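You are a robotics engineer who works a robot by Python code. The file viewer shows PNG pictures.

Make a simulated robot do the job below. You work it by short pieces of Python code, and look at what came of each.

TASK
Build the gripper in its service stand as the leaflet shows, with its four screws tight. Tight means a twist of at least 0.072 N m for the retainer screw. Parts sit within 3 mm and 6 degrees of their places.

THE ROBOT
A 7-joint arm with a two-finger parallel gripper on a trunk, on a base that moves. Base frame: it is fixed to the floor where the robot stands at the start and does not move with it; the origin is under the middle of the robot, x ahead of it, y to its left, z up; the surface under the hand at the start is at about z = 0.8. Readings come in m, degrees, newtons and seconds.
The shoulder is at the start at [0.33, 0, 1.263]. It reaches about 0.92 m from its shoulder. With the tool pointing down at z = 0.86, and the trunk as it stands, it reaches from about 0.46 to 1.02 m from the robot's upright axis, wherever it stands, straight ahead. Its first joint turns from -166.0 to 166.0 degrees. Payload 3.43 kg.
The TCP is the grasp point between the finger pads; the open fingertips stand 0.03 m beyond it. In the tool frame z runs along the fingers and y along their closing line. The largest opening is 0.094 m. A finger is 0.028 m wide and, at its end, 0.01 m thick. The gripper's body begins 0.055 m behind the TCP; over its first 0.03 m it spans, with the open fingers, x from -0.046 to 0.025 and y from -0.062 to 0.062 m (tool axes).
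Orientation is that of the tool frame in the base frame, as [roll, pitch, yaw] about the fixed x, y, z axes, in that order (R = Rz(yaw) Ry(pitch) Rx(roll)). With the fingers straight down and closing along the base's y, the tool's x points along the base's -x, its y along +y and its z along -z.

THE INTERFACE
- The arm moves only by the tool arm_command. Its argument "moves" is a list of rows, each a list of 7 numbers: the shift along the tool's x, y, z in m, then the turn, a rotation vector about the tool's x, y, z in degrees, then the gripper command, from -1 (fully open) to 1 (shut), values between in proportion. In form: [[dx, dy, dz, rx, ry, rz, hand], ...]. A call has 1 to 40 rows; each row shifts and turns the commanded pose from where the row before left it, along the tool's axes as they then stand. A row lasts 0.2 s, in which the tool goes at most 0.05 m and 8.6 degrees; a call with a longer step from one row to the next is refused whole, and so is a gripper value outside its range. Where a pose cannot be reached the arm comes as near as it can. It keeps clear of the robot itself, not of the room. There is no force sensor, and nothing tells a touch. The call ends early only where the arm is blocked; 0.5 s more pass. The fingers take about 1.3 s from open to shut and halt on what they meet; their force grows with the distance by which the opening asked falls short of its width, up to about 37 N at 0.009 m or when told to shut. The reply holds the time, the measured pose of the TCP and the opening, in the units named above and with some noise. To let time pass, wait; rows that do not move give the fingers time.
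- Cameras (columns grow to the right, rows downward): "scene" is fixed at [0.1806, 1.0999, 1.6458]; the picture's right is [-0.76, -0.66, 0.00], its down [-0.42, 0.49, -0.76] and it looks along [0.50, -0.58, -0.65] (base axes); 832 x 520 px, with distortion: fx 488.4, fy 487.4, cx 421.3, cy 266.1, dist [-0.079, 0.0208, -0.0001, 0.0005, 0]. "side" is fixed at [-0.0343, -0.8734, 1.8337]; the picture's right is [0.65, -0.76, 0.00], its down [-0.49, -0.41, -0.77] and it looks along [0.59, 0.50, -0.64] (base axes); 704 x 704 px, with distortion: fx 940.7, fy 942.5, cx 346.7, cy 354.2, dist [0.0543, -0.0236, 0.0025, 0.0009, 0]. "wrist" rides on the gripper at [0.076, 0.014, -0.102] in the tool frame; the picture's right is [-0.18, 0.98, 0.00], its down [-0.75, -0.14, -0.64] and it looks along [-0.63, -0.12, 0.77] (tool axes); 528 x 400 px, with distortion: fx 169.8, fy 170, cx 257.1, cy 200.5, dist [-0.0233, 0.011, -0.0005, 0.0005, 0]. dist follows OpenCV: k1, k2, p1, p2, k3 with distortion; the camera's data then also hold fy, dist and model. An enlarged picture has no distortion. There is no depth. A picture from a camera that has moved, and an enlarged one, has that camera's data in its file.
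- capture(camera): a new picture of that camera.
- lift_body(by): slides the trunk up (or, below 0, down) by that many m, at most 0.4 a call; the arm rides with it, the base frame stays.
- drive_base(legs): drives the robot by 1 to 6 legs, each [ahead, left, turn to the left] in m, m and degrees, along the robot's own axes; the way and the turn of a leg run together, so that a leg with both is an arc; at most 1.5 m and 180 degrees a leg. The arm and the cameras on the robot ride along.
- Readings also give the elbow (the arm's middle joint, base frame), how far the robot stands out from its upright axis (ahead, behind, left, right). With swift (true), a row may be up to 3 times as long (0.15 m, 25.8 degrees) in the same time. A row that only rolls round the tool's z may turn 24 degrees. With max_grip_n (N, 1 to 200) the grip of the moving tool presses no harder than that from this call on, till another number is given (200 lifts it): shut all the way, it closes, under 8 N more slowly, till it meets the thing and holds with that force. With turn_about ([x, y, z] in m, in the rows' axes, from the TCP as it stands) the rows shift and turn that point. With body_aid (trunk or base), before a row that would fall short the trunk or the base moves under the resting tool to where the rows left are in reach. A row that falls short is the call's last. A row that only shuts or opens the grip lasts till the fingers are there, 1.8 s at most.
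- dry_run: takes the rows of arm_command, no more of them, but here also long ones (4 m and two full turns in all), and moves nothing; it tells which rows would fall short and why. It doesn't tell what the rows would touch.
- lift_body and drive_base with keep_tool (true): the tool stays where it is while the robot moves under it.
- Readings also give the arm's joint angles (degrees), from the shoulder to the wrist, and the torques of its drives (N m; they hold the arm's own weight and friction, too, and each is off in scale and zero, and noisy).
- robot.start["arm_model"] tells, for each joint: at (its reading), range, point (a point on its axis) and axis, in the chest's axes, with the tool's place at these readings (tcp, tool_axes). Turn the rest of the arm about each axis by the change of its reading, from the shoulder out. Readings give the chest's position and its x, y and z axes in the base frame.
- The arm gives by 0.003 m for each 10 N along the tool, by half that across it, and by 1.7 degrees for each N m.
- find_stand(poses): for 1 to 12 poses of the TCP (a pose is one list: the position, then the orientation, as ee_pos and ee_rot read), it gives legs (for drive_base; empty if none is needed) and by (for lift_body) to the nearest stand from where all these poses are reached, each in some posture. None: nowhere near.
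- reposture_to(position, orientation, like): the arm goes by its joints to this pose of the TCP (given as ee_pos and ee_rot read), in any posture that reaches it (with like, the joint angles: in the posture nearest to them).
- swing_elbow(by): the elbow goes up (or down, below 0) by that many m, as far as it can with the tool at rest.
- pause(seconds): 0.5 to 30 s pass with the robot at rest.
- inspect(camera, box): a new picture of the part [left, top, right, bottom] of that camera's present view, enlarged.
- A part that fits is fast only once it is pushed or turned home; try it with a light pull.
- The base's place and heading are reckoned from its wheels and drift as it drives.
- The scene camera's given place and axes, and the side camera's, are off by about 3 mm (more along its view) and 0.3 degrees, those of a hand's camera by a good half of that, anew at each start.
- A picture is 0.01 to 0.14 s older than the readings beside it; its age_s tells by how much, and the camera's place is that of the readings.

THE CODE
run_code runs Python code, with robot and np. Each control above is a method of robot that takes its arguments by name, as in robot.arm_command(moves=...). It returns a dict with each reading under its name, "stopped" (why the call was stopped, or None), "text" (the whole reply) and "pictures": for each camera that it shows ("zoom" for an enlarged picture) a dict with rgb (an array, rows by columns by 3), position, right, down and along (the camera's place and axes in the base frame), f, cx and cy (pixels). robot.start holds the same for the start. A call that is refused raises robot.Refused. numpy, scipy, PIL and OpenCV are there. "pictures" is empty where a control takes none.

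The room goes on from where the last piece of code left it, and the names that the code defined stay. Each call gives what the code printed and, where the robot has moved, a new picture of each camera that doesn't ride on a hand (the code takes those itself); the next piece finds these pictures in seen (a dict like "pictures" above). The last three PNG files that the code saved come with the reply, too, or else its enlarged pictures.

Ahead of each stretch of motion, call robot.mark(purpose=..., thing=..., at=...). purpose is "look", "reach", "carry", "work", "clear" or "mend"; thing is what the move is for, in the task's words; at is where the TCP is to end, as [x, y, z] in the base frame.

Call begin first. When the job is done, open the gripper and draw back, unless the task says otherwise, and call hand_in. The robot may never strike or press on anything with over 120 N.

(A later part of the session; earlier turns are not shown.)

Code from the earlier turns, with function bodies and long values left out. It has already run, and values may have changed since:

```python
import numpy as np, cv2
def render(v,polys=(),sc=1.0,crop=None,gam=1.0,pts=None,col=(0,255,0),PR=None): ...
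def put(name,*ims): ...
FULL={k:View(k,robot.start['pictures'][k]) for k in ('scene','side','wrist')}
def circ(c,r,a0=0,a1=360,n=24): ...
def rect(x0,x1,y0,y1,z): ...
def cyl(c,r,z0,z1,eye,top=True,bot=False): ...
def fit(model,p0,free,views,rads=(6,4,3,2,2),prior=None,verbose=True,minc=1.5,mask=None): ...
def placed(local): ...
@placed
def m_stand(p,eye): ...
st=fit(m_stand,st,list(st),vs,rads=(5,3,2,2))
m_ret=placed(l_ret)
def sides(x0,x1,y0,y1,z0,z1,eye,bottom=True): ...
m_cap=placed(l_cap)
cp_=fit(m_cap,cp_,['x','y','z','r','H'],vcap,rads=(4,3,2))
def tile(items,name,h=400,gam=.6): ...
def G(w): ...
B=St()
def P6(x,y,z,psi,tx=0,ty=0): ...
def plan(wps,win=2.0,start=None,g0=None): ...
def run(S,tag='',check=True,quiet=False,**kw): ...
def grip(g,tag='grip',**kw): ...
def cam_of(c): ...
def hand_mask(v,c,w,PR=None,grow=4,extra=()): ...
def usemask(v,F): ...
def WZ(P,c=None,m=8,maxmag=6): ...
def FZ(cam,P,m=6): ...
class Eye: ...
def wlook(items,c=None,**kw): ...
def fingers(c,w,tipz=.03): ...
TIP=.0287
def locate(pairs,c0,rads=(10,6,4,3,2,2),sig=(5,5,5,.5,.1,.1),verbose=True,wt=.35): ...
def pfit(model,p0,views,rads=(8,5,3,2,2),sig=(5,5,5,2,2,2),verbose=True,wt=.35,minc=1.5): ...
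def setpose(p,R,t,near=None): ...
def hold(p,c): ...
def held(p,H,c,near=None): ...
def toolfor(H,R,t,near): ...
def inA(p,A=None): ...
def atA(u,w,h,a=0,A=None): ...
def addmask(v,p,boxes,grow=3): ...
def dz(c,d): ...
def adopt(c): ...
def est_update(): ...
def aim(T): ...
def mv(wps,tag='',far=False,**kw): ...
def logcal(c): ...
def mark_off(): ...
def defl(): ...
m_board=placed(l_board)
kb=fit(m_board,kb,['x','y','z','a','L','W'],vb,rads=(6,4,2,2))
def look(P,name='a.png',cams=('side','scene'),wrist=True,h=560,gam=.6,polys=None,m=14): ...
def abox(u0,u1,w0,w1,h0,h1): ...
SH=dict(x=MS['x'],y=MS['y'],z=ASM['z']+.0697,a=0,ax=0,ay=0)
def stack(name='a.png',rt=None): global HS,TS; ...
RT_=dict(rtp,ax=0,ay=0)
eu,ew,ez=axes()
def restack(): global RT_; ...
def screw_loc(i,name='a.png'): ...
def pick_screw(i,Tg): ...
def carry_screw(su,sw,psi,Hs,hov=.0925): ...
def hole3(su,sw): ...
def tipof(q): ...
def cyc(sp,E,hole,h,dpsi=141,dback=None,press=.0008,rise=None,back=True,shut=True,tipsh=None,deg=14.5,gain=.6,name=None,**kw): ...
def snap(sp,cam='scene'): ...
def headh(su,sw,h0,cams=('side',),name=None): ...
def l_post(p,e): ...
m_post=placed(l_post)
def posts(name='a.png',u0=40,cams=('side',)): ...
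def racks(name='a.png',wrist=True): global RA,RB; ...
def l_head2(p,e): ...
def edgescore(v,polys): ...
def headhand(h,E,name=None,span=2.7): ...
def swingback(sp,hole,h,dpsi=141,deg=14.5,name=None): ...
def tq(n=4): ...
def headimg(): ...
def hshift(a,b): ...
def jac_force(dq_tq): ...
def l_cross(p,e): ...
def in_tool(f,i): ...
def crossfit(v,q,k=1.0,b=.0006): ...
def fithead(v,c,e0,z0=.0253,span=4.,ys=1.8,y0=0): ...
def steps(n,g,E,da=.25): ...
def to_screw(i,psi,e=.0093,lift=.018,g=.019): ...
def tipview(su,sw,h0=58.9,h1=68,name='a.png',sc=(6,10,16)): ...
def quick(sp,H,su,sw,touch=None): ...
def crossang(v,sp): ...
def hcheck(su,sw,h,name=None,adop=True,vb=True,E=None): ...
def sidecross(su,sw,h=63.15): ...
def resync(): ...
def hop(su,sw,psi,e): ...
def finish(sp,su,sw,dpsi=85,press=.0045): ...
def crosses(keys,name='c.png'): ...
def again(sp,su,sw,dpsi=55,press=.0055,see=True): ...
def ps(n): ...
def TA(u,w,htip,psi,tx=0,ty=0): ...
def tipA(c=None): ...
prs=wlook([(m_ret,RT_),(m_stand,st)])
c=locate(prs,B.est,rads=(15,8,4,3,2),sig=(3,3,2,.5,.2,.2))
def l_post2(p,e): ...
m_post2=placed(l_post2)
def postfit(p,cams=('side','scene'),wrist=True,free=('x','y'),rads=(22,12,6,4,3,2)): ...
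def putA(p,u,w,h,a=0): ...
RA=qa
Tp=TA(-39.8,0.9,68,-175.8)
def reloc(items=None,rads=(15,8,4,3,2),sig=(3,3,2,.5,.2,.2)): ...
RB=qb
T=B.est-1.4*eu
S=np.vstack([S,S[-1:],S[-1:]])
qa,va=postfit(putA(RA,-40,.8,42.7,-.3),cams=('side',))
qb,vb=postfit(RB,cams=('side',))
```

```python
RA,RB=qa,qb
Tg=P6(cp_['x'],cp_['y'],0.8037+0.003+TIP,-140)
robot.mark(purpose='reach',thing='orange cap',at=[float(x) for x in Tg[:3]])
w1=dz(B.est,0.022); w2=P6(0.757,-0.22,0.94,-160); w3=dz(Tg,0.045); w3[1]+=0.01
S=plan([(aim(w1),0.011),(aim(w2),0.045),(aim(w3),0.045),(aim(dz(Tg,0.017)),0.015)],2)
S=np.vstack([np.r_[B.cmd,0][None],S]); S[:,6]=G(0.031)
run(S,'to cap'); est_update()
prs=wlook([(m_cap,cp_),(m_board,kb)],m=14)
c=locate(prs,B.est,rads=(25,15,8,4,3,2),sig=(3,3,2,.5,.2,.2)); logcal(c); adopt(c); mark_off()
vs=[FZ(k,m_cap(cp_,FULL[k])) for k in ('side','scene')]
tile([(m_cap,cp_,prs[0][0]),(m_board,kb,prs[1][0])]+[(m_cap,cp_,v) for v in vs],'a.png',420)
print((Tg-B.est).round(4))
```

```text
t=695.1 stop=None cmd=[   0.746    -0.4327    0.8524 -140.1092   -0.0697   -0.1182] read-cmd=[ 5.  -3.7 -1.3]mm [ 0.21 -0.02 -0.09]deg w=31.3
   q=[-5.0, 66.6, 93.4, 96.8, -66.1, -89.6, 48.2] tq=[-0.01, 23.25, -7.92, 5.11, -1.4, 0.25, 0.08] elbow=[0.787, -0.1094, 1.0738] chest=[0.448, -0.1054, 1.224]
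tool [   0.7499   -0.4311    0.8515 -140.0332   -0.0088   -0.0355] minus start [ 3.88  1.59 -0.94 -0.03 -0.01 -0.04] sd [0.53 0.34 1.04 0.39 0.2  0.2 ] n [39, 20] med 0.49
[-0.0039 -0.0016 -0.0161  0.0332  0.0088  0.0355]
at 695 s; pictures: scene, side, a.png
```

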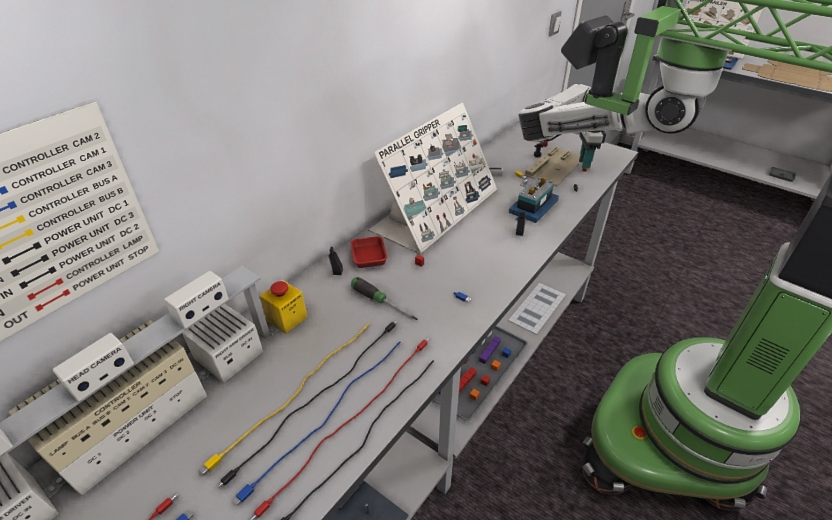

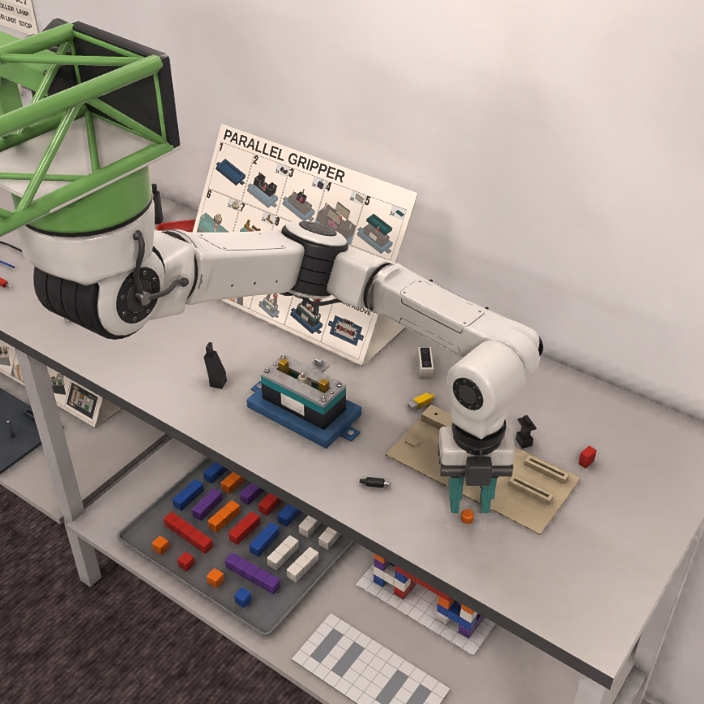

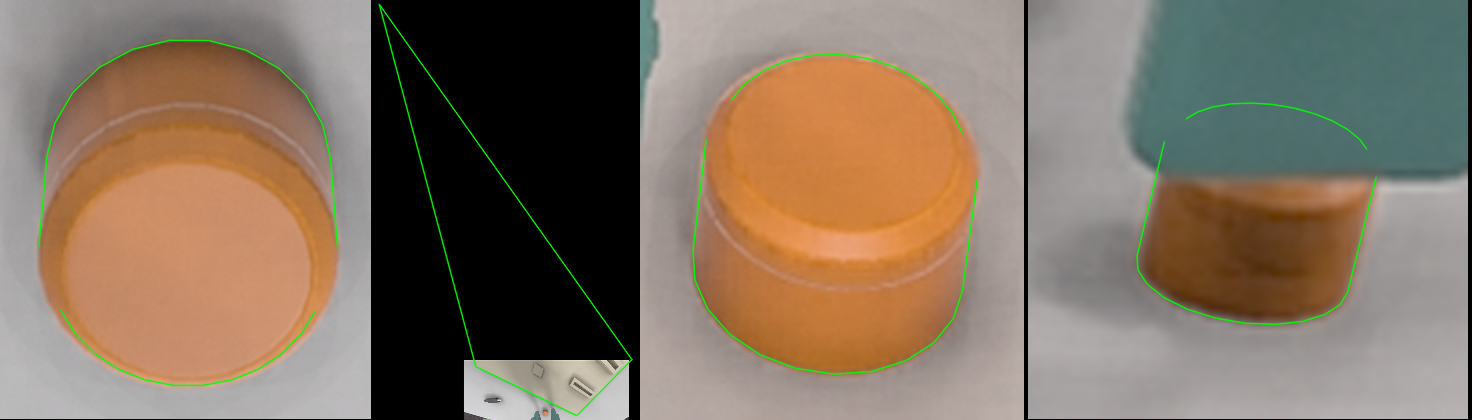

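```python
stack(None); restack(); print('ret',inA(RT_))
qa,va=postfit(RA,wrist=False); qb,vb=postfit(RB,wrist=False); print(inA(qa),inA(qb)); RA,RB=qa,qb
def l_hubsh(p,e):
    r,R=p.get('r',.003),p.get('R',.0069); ch=p.get('ch',.0007); hh=p.get('hh',.0073)
    return cyl((0,0),r,-hh,-ch,e,top=False)+[circ([0,0,0],r-ch)]+cyl((0,0),R,-hh-.004,-hh,e,top=True)
m_hubsh=placed(l_hubsh)
s0=dict(SH); s0.update(r=.003,R=.0069,ch=.0007,hh=.0073)
vs=[FZ(k,m_hubsh(s0,FULL[k])) for k in ('side','scene')]
s1=fit(m_hubsh,s0,['x','y','z','hh','r'],vs,rads=(8,5,3,2,2),mask=usemask); s1.pop('_pts'); print(inA(s1))
tile([(m_hubsh,s1,v) for v in vs],'a.png',500)
Tg[2]=0.8037+0.0025+TIP
mv([(dz(Tg,0.006),0.007),(Tg,0.004)],'down on cap',win=1.5)
prs=wlook([(m_cap,cp_)],m=14)
c=locate(prs,B.est,rads=(12,8,4,3,2),sig=(2,2,1,.1,.1,.1)); logcal(c); adopt(c); mark_off(); print((Tg-B.est).round(4))
look([cp_box for cp_box in [np.array([[cp_['x']+a,cp_['y']+b,0.8037+h] for a in(-.025,.025) for b in(-.025,.025) for h in(0,.03)])]],'b.png')
```

```text
housing [-0.67  0.76 -0.   -0.49 -0.   -0.  ] tray [-0.41  0.51 38.22 -0.32  0.03  0.02]
ret [-0.56  0.46 53.04 -0.32 -0.04 -0.04]
x=757.85(0.06) y=-69.14(0.07) | n [70, 70] med 0.35
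x=763.27(0.05) y=-148.69(0.05) | n [69, 70] med 0.26
[-39.18   0.96  42.7   -0.3    0.     0.  ] [ 40.55   0.13  42.7  179.7    0.     0.  ]
x=760.31(0.05) y=-107.65(0.06) z=883.15(0.12) hh=6.86(0.14) r=3.14(0.06) | n [77, 83] med 0.29
[-0.6   0.39 69.45 85.5  -0.    0.  ]
t=696.5 stop=None cmd=[   0.746    -0.4327    0.8349 -140.076    -0.0609   -0.0826] read-cmd=[-0.3 -6.9  0.1]mm [ 0.18 -0.03 -0.12]deg w=31.3
   q=[-4.5, 65.2, 94.4, 95.7, -64.6, -88.4, 48.2] tq=[-0.45, 22.26, -6.89, 5.11, -1.19, 0.46, 0.02] elbow=[0.7835, -0.1104, 1.065] chest=[0.4481, -0.1054, 1.224]
tool [   0.7456   -0.4341    0.835  -140.       -0.0015    0.0009] minus start [-0.4  -1.44  0.1  -0.   -0.    0.  ] sd [0.39 0.24 0.74 0.1  0.1  0.1 ] n [40] med 0.40
[ 0.0004  0.0014 -0.0001  0.      0.0015 -0.0009]
at 697 s; pictures: scene, side, a.png, b.png
```

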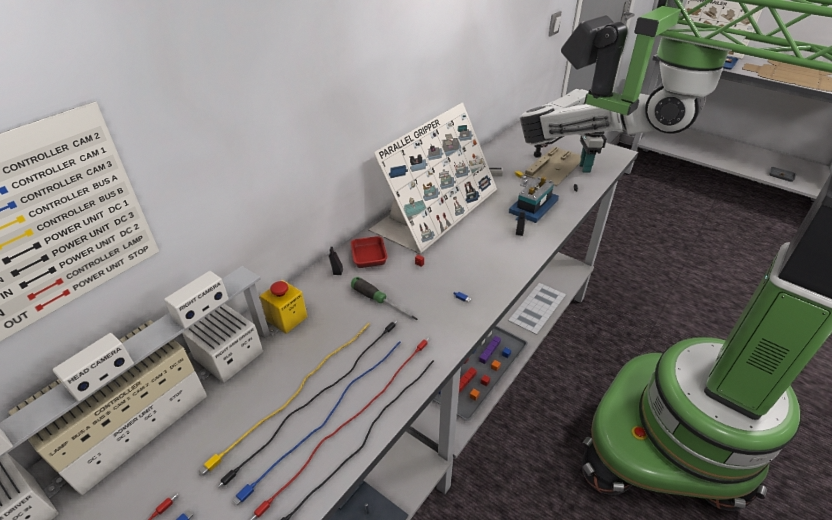

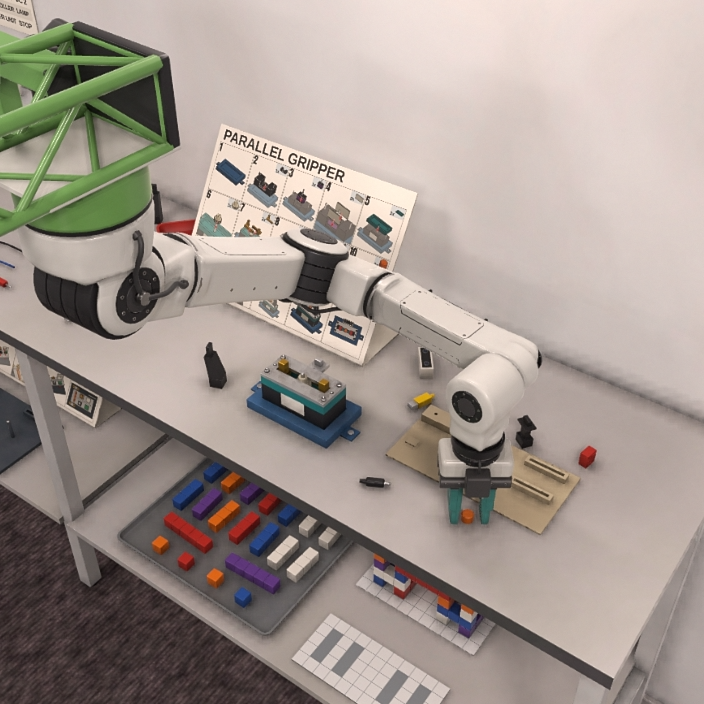

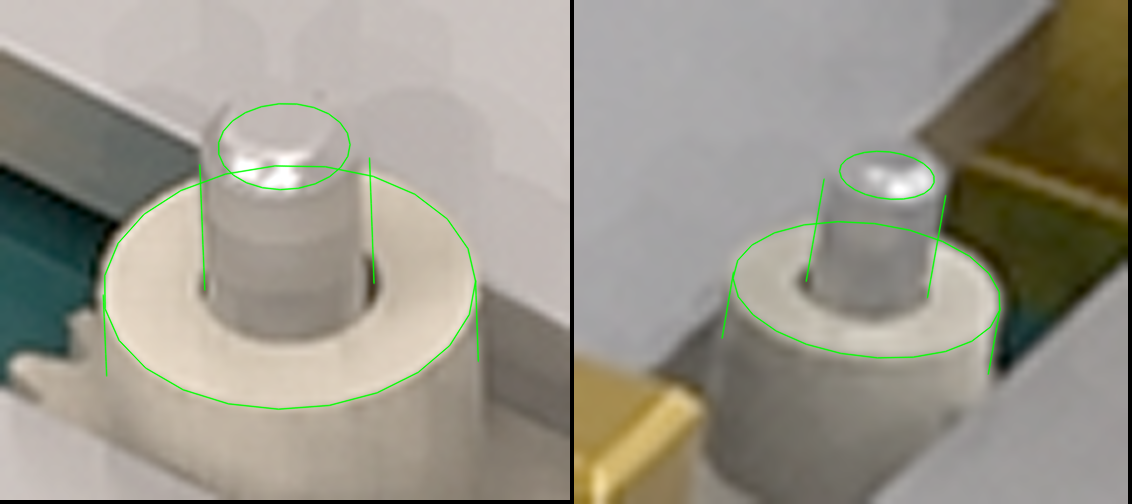

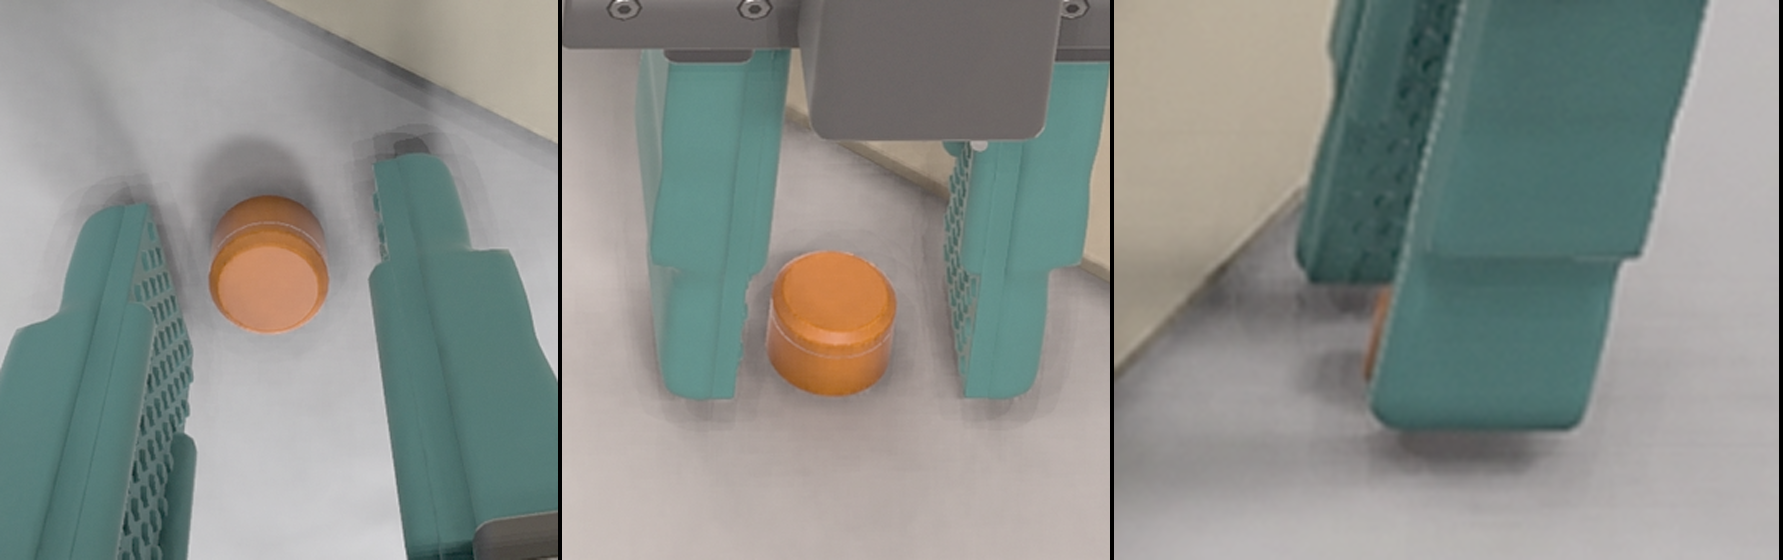

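```python
grip(1.0,max_grip_n=30)
SH2=dict(s1); SH2.update(r=.003); R_,t_=atA(-0.72,0.5,69.7); SH2=setpose(SH2,np.eye(3),t_)
cq=dict(cp_); cq['ax']=cq['ay']=0
vs=[WZ(m_cap(cq,Eye(cam_of(B.est)[0])),m=14),FZ('side',m_cap(cq,FULL['side']))]
cq=pfit(m_cap,cq,vs,sig=(1.5,1.5,.5,.01,.5,.5),rads=(14,8,4,3,2))
Hc=hold(cq,B.est); print(Hc[1]*1000)
tile([(m_cap,cq,v) for v in vs],'a.png',500)
```

```text
t=697.7 stop=None cmd=[   0.7456   -0.4341    0.835  -140.076    -0.0609   -0.0826] read-cmd=[ 0.8 -4.6  1.1]mm [ 0.18  0.05 -0.06]deg w=16.8
   q=[-4.5, 65.2, 94.3, 95.7, -64.7, -88.5, 48.3] tq=[-0.25, 22.49, -7.18, 4.78, -1.13, 0.37, 0.05] elbow=[0.7852, -0.1116, 1.0657] chest=[0.448, -0.1054, 1.2241]
part [ 0.7468 -0.4335  0.8036  0.      0.0035  0.014 ] minus start [ 0.78 -0.89  0.03  0.    0.    0.01] sd [0.24 0.26 0.25 0.01 0.5  0.5 ] n [11, 8] med 0.30
[ 1.2586  0.3422 31.4282]
at 698 s; pictures: scene, side, a.png
```

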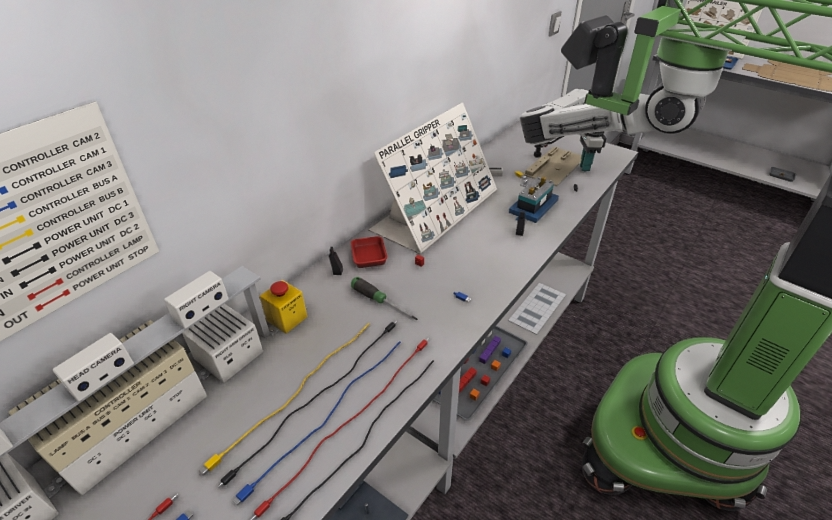

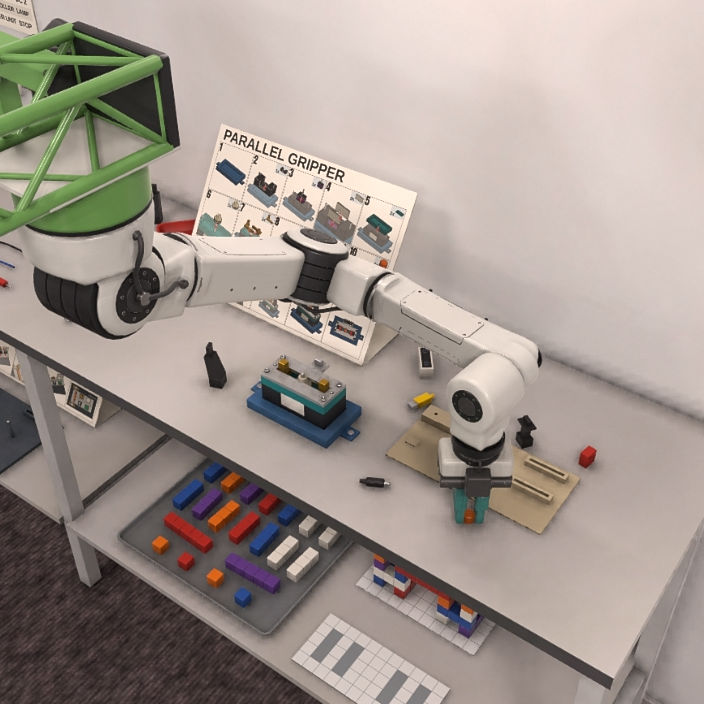

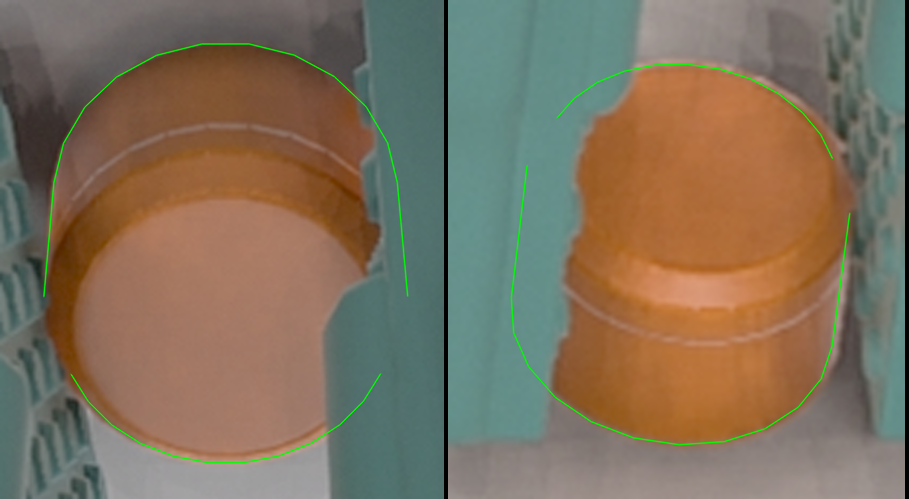

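```python
def l_cap2(p,e):
    r,H=p['r'],p['H']; o=cyl((0,0),r,0,H-.0016,e,top=False,bot=True)
    return o+[circ([0,0,H],p.get('rt',.0072),n=36)]
m_cap2=placed(l_cap2)
t_=atA(-0.72,0.5,74.0)[1]
T=toolfor(Hc,np.eye(3),t_,-140); T[4:]=0; print(T)
robot.mark(purpose='carry',thing='orange cap onto the shaft end',at=[float(x) for x in dz(T,-0.0115)[:3]])
w1=dz(B.est,0.03); w2=P6(0.752,-0.27,T[2]+0.03,-140); w3=dz(T,0.022); w3[1]-=0.012
mv([(w1,0.015),(w2,0.045),(w3,0.04),(dz(T,0.006),0.012),(T,0.004)],'cap to shaft',far=True)
capbox=[(-.009,.009,-.009,.009,0,.012)]
def capcheck(touch=False,name='a.png'):
    global cq,Hc
    exp=B.cmd+B.err; B.est=exp.copy()
    if touch: B.est[2]+=max(defl()[2],0)/1000
    hp=held(cq,Hc,B.est); prs=wlook([(m_ret,RT_),(m_stand,st)])
    for v,_,_ in prs: addmask(v,hp,capbox,6)
    c=locate(prs,B.est,rads=(20,12,6,4,3,2),sig=(3,3,2,.5,.2,.2))
    if touch: B.est=c; print('pressed back by',((c-exp)[:3]*1000).round(2))
    else: logcal(c); adopt(c); mark_off()
    hp=held(cq,Hc,c); P=m_cap2(hp,FULL['side'])+m_hubsh(SH2,FULL['side'])
    vs=[WZ(P,m=10),FZ('side',P),FZ('scene',P)]
    for v in vs: v.m=hand_mask(v,c,B.r['width']+.006,grow=1)
    q=pfit(m_cap2,hp,vs[:2],sig=(.7,.7,.7,.01,1,1),rads=(8,5,3,2,2)); print('cap',inA(q),'by hand',inA(hp))
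    both_=lambda p,v:m_cap2(p,v)+m_hubsh(SH2,v)
    tile([(both_,q,v) for v in vs],name,560); B.vs=vs
    return q
q=capcheck()
```

```text
[   0.7592   -0.1081    0.9191 -140.        0.        0.    ]
t=701.3 stop=None cmd=[   0.7592   -0.1081    0.9191 -140.        0.        0.    ] read-cmd=[-1.4 -4.5 -0. ]mm [ 0.1  -0.09 -0.21]deg w=16.8
   q=[-62.2, 76.2, 99.3, 126.9, -73.3, -90.9, 75.1] tq=[0.18, 18.66, -5.98, 3.24, -1.2, 0.5, 0.1] elbow=[0.6446, 0.1984, 1.1335] chest=[0.448, -0.1052, 1.2243]
tool [   0.7565   -0.1073    0.9209 -139.8114    0.0032   -0.0834] minus start [-2.74  0.8   1.81  0.19  0.   -0.08] sd [0.15 0.17 0.28 0.11 0.14 0.14] n [263, 82] med 0.42
part [ 0.7572 -0.1069  0.8886  0.1886  0.1242 -0.4195] minus start [-0.51 -0.21 -0.88 -0.    0.12 -0.35] sd [0.23 0.16 0.33 0.01 0.77 0.86] n [45, 48] med 0.80
cap [-1.57 -2.65 74.94 85.69  0.12 -0.42] by hand [-1.74 -2.13 75.82 85.69  0.01 -0.07]
at 701 s; pictures: scene, side, a.png
```

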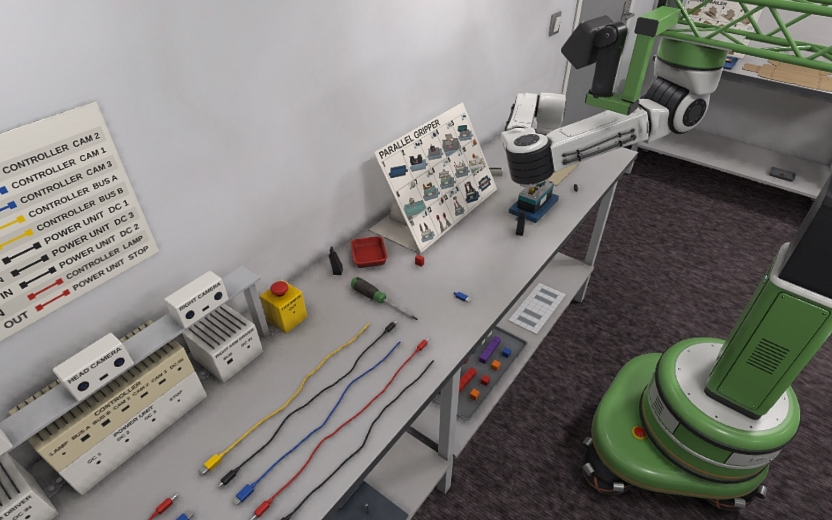

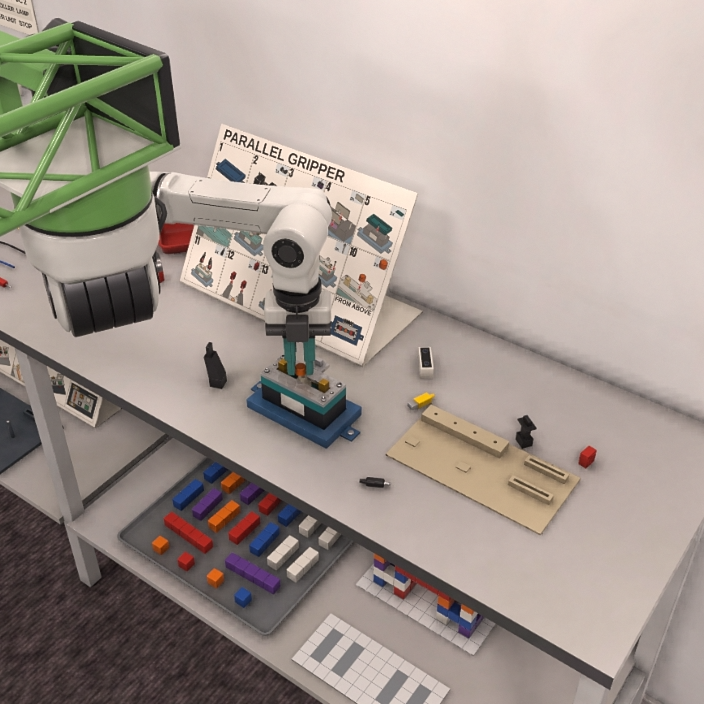

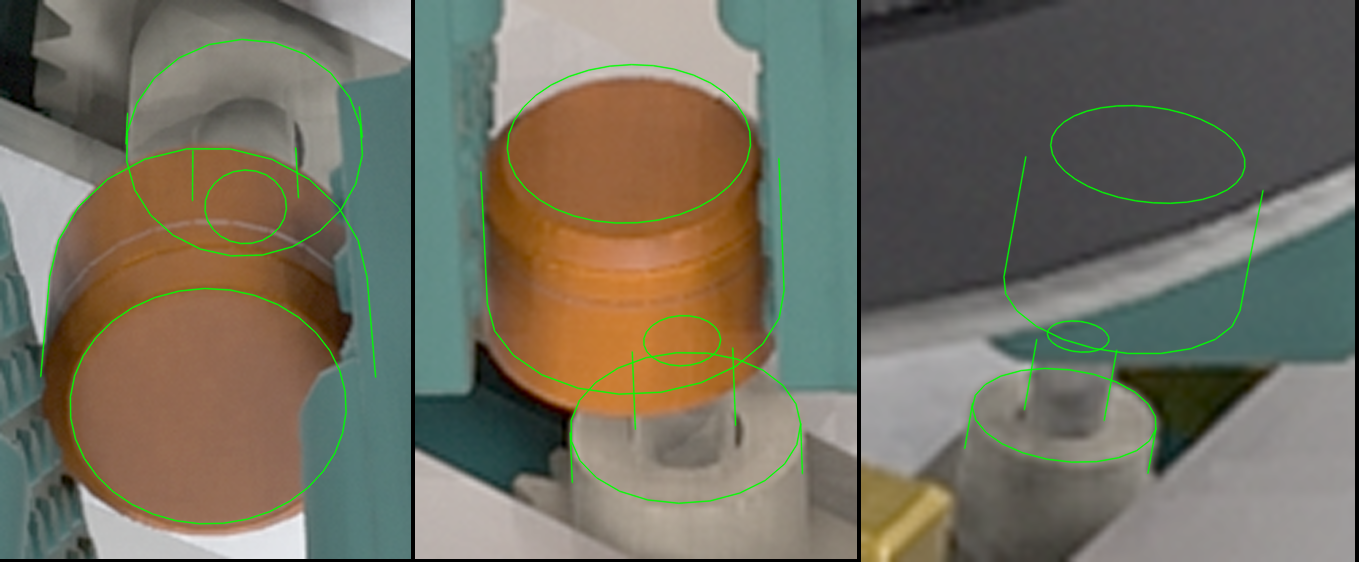

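```python
vs=B.vs
q0=dict(q); q0['rt']=.0072; q0['z']-=.0012; q0['ax']=q0['ay']=0
q1=fit(m_cap2,q0,['x','y','z','rt','H'],vs[:2],rads=(12,8,5,3,2,2),mask=usemask); q1.pop('_pts'); print(inA(q1))
both_=lambda p,v:m_cap2(p,v)+m_hubsh(SH2,v)
tile([(both_,q1,v) for v in vs[:2]],'a.png',700)
# where do the fingers project in the side picture?
P=fingers(B.est,B.r['width'],TIP); v=FZ('side',P); put('b.png',render(v,P,1.4,None,.7))
```

```text
x=756.62(0.05) y=-107.35(0.04) z=887.38(0.15) rt=7.54(0.04) H=12.86(0.18) | n [45, 59] med 0.53
[-1.19 -3.27 73.68 85.69  0.    0.  ]
at 701 s; pictures: a.png, b.png
```

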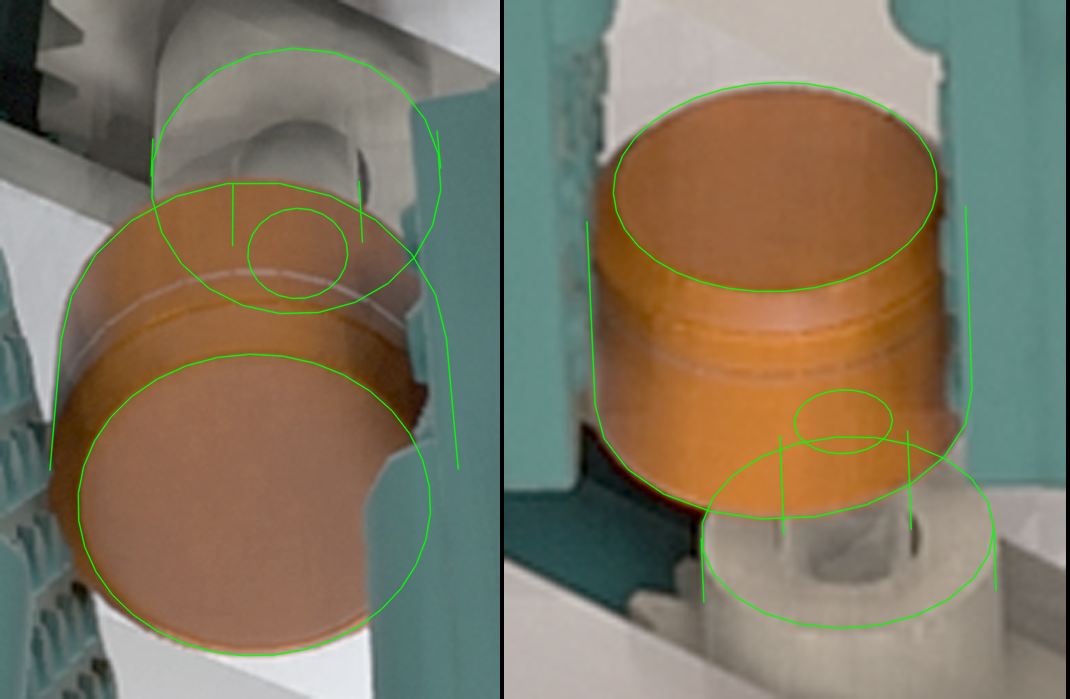

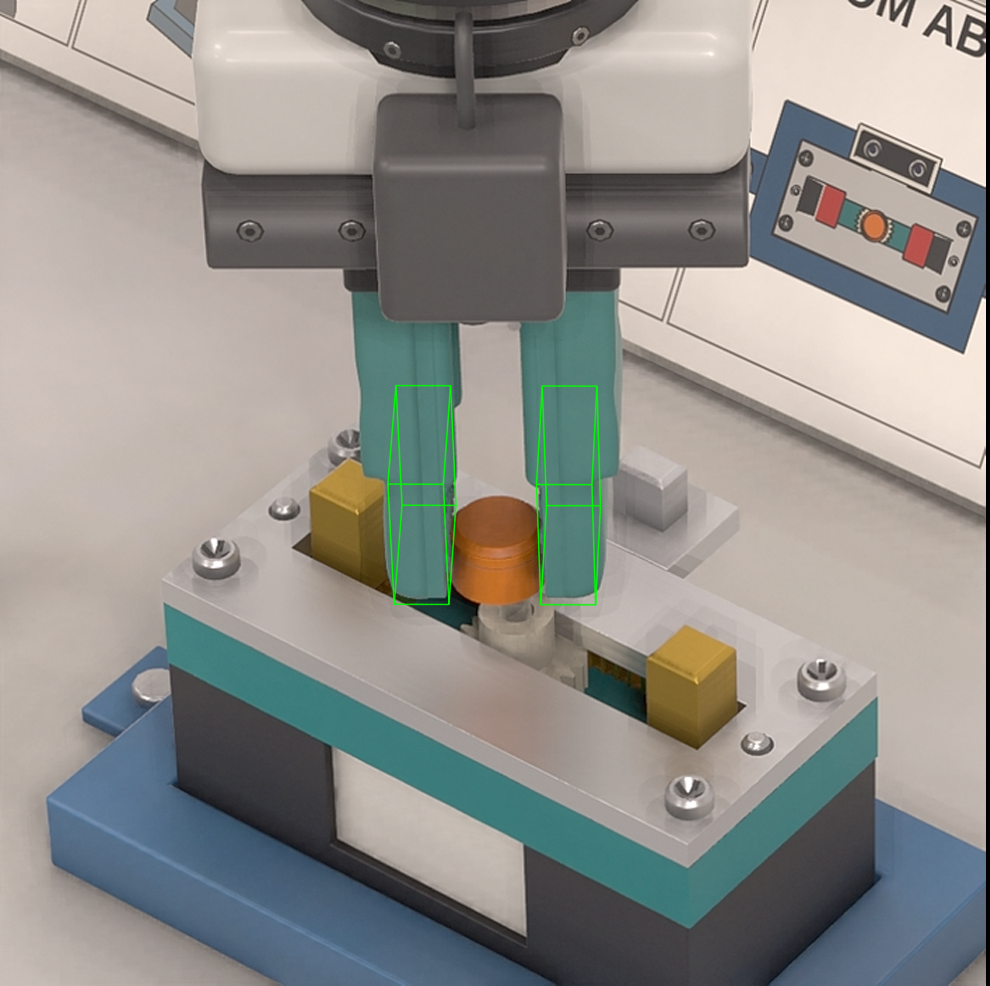

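```python
def l_bot(p,e):
    a=np.degrees(np.arctan2(e[1],e[0])); return [circ([0,0,0],p['r'],a-75,a+75,40)]
def l_topc(p,e):
    return [circ([0,0,0],p['rt'],n=60)]
def l_ring(p,e):
    a=np.degrees(np.arctan2(e[1],e[0])); return [circ([0,0,0],p['r'],a-60,a+60,40)]
qb_=fit(placed(l_bot),q1,['x','y','z'],vs[:2],rads=(6,4,3,2),mask=usemask); qb_.pop('_pts'); print('bottom',inA(qb_))
qt=dict(q1); qt['z']+=q1['H']; qt['rt']=.0072
qt=fit(placed(l_topc),qt,['x','y','z','rt'],vs[:2],rads=(8,6,4,3,2),mask=usemask); qt.pop('_pts'); print('top',inA(qt))
hs_=fit(m_hubsh,SH2,['x','y'],vs[:1],rads=(4,3,2),mask=usemask,prior={}) ; hs_.pop('_pts'); print('hub in wrist view',inA(hs_))
mm=lambda p,v:placed(l_bot)(qb_,v)+placed(l_topc)(qt,v)
tile([(mm,q1,v) for v in vs[:2]],'a.png',700)
```

```text
x=756.71(0.03) y=-107.21(0.03) z=887.34(0.04) | n [35, 38] med 0.15
bottom [-1.31 -3.16 73.64 85.69  0.    0.  ]
x=756.64(0.04) y=-107.51(0.04) z=900.21(0.05) rt=7.55(0.03) | n [44, 58] med 0.35
top [-1.03 -3.26 86.51 85.69  0.    0.  ]
x=760.44(0.07) y=-107.56(0.04) | n [38] med 0.21
hub in wrist view [-0.68  0.53 69.7  85.5   0.    0.  ]
at 701 s; pictures: a.png
```

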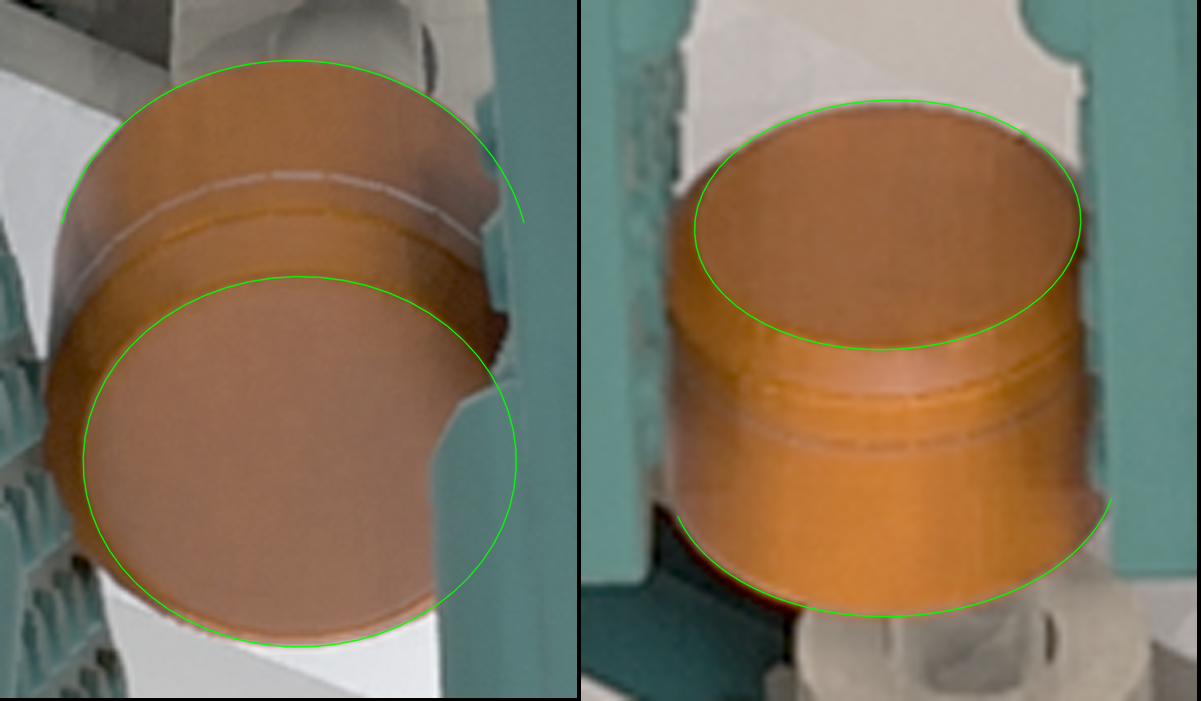

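```python
cq=dict(qb_); cq.update(H=.0129,rt=.00755,ax=0,ay=0); Hc=hold(cq,B.est); print(Hc[1]*1000)
def capcheck(touch=False,name='a.png'):
    global cq,Hc
    exp=B.cmd+B.err; B.est=exp.copy()
    if touch: B.est[2]+=max(defl()[2],0)/1000
    hp=held(cq,Hc,B.est); prs=wlook([(m_ret,RT_),(m_stand,st)])
    for v,_,_ in prs: addmask(v,hp,capbox,6)
    c=locate(prs,B.est,rads=(20,12,6,4,3,2),sig=(3,3,2,.5,.2,.2))
    if touch: B.est=c; print('pressed back by',((c-exp)[:3]*1000).round(2))
    else: logcal(c); adopt(c); mark_off()
    hp=held(cq,Hc,c); P=m_cap2(hp,FULL['side'])+m_hubsh(SH2,FULL['side'])
    vs=[WZ(P,m=10),FZ('side',P),FZ('scene',P)]
    for v in vs: v.m=hand_mask(v,c,B.r['width']+.006,grow=1)
    q=pfit(m_cap2,hp,vs[:2],sig=(1.5,1.5,1.5,.01,1,1),rads=(12,8,5,3,2,2)); print('cap',inA(q),'by hand',inA(hp))
    both_=lambda p,v:m_cap2(p,v)+m_hubsh(SH2,v)
    tile([(both_,q,v) for v in vs],name,560); B.vs=vs
    return q
d=np.array([-0.72,0.5,70.9])-inA(cq)[:3]
T=B.est+d[0]*eu+d[1]*ew+d[2]*ez
mv([(dz(T,0.0012),0.0015),(T,0.0008)],'over shaft',win=1.5)
q=capcheck()
```

```text
[ 0.1692  0.0842 33.6034]
t=702.7 stop=None cmd=[   0.7602   -0.1076    0.9182 -140.        0.        0.    ] read-cmd=[ 1.9 -4.9 -1.8]mm [ 0.1  -0.01 -0.14]deg w=16.8
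   q=[-61.9, 76.0, 99.5, 126.1, -72.9, -90.7, 75.6] tq=[0.49, 19.16, -6.3, 4.07, -1.24, 0.4, 0.01] elbow=[0.6424, 0.1956, 1.1248] chest=[0.448, -0.1053, 1.2243]
tool [   0.7602   -0.1076    0.9174 -139.7493    0.0142   -0.1019] minus start [-0.   -0.07 -0.84  0.06  0.01 -0.02] sd [0.14 0.16 0.27 0.1  0.14 0.13] n [256, 80] med 0.39
part [ 0.7603 -0.1076  0.8838  0.2507  0.3017  0.082 ] minus start [-0.12 -0.05  0.07  0.    0.29  0.1 ] sd [0.2  0.16 0.18 0.01 0.74 0.8 ] n [45, 59] med 0.55
cap [-0.62  0.38 70.12 85.75  0.3   0.08] by hand [-0.66  0.5  70.06 85.75  0.01 -0.02]
at 703 s; pictures: scene, side, a.png
```

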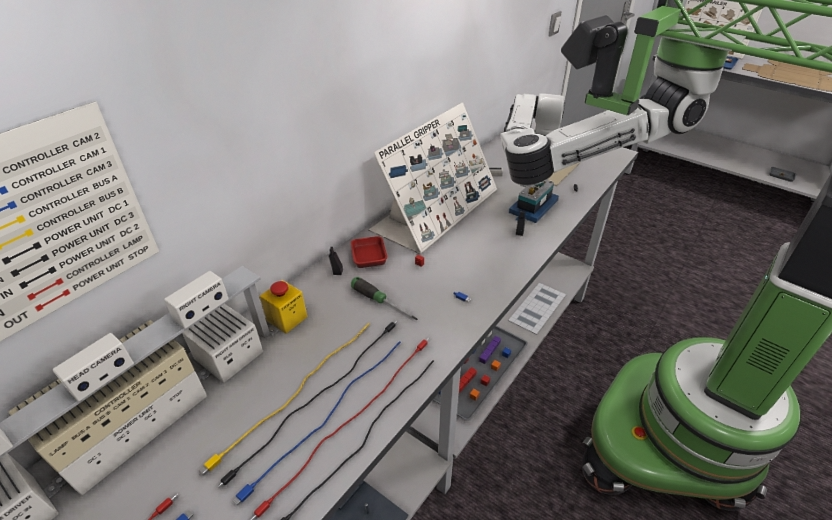

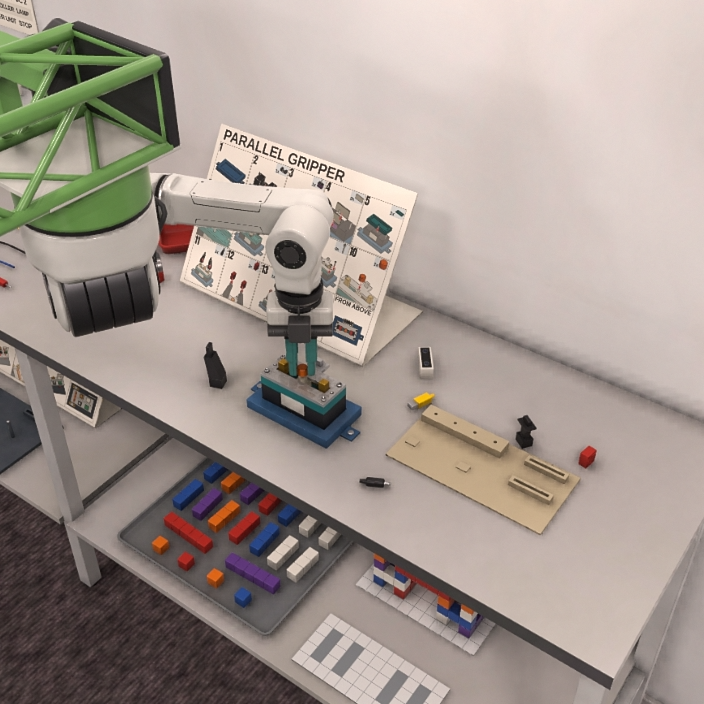

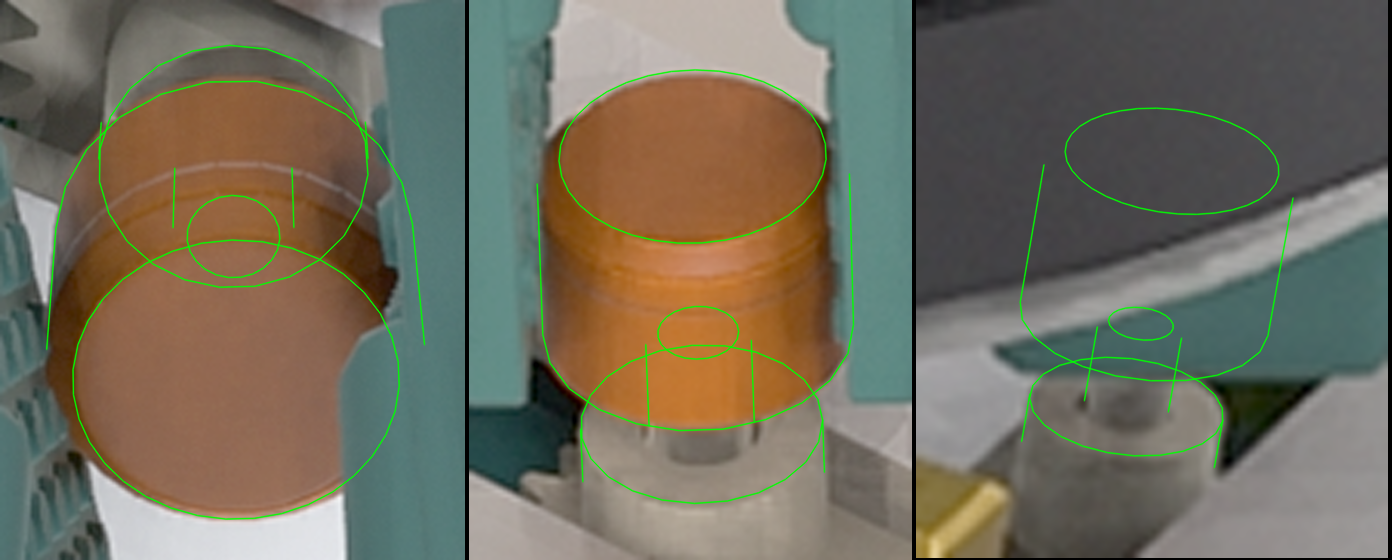

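```python
robot.mark(purpose='work',thing='press orange cap onto the shaft',at=[float(x) for x in dz(B.est,-0.0076)[:3]])
mv([(dz(B.est,-0.005),0.0012)],'cap down',win=1,max_grip_n=200)
print(defl().round(1)); q=capcheck(touch=True)
```

```text
t=704.1 stop=None cmd=[   0.7602   -0.1076    0.9124 -140.        0.        0.    ] read-cmd=[ 2.7 -5.7 -2.1]mm [ 0.1  -0.01 -0.14]deg w=16.8
   q=[-61.8, 75.5, 100.1, 125.7, -72.3, -90.3, 75.7] tq=[-0.31, 18.7, -6.3, 3.68, -1.14, 0.55, 0.02] elbow=[0.6466, 0.1935, 1.1246] chest=[0.448, -0.1052, 1.2243]
[ 0.4 -0.8 -1.1 -0.   0.   0. ]
tool [   0.7603   -0.1084    0.912  -139.7891    0.0115   -0.1139] minus start [ 0.1  -0.82 -0.38 -0.04 -0.   -0.01] sd [0.13 0.15 0.26 0.1  0.14 0.13] n [261, 81] med 0.42
pressed back by [ 0.1  -0.82 -0.38]
part [ 0.7604 -0.1084  0.8785  0.2109  0.2237  0.0751] minus start [-0.08 -0.05  0.09  0.    0.22  0.11] sd [0.2  0.16 0.18 0.01 0.74 0.79] n [45, 59] med 0.55
cap [ 0.21  0.46 64.76 85.71  0.22  0.08] by hand [ 0.16  0.54 64.67 85.71  0.01 -0.03]
at 704 s; pictures: scene, side, a.png
```

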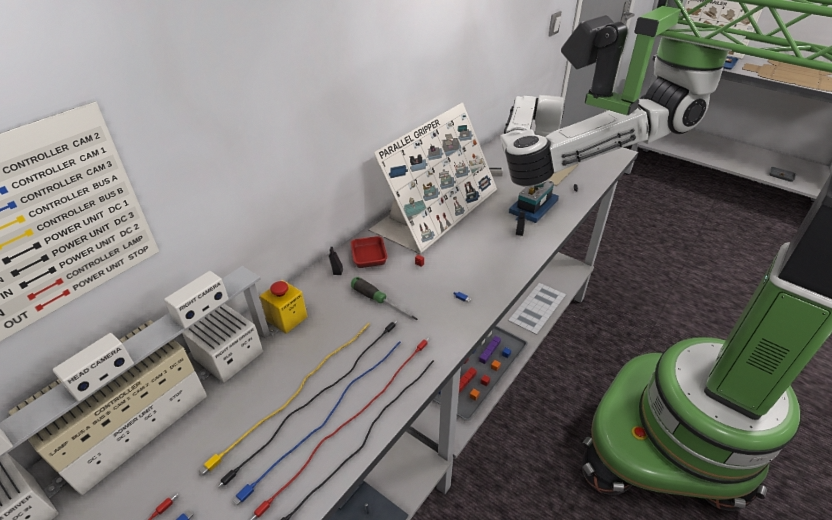

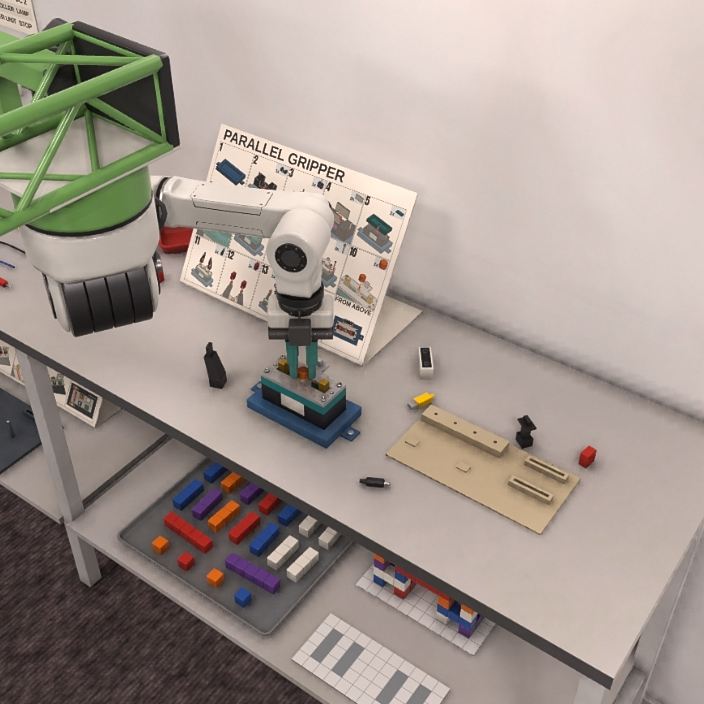

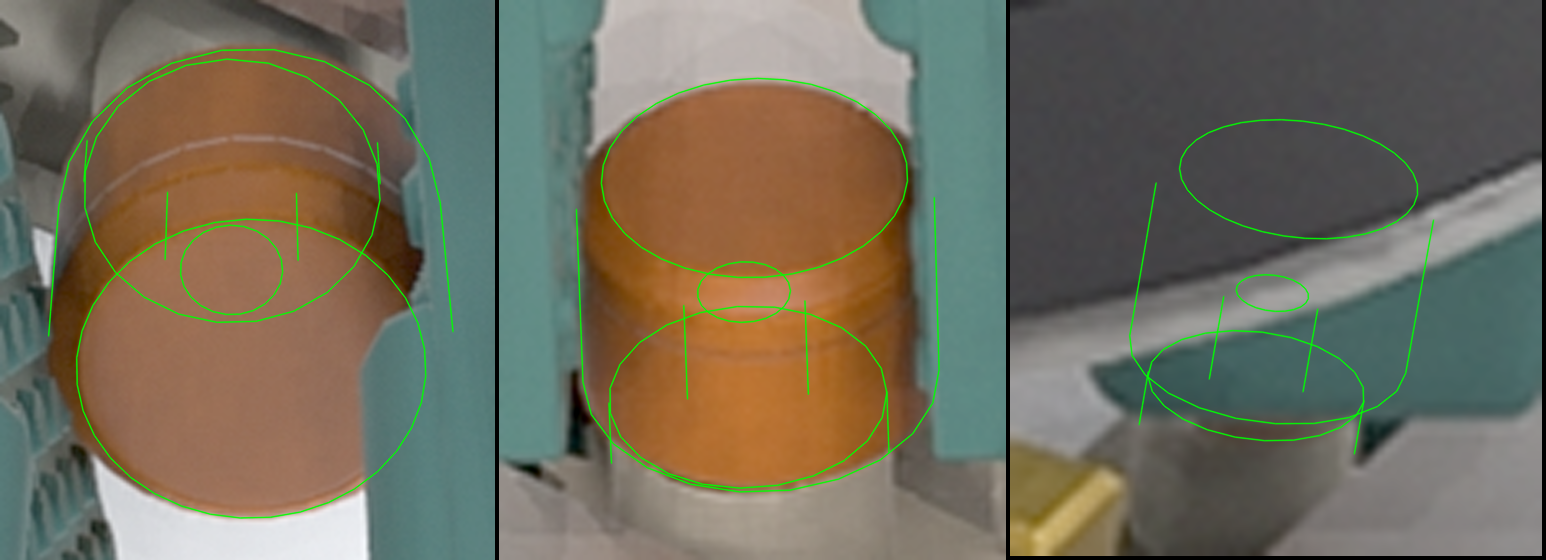

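```python
adopt(B.est); mark_off()
mv([(dz(B.est-0.6*eu,-0.0025),0.0012),(dz(B.est-0.6*eu,-0.0085),0.0015)],'cap home',win=1)
print(defl().round(1)); q=capcheck(touch=True)
```

```text
t=705.8 stop=None cmd=[   0.7602   -0.1079    0.9035 -140.        0.        0.    ] read-cmd=[ 0.8 -6.3  4.8]mm [ 0.1  -0.02 -0.28]deg w=16.8
   q=[-62.0, 75.3, 100.5, 125.7, -71.8, -90.1, 75.8] tq=[-0.42, 15.73, -1.01, 1.83, 0.08, 0.77, 0.1] elbow=[0.6455, 0.1946, 1.1262] chest=[0.447, -0.106, 1.2233]
[-1.3 -0.6  6.5  0.  -0.  -0.1]
tool [   0.76     -0.1079    0.9097 -139.7601    0.0291   -0.1955] minus start [-0.26 -0.02 -0.29  0.03  0.02 -0.08] sd [0.13 0.14 0.26 0.1  0.14 0.13] n [254, 80] med 0.43
pressed back by [-0.26 -0.02  6.19]
part [ 0.7602 -0.1079  0.8761  0.2399  0.2191 -0.1083] minus start [-0.07 -0.1   0.07  0.    0.19  0.  ] sd [0.2  0.17 0.18 0.01 0.75 0.79] n [44, 58] med 0.57
cap [-0.35  0.25 62.43 85.74  0.22 -0.11] by hand [-0.44  0.33 62.37 85.74  0.03 -0.11]
at 706 s; pictures: scene, side, a.png
```

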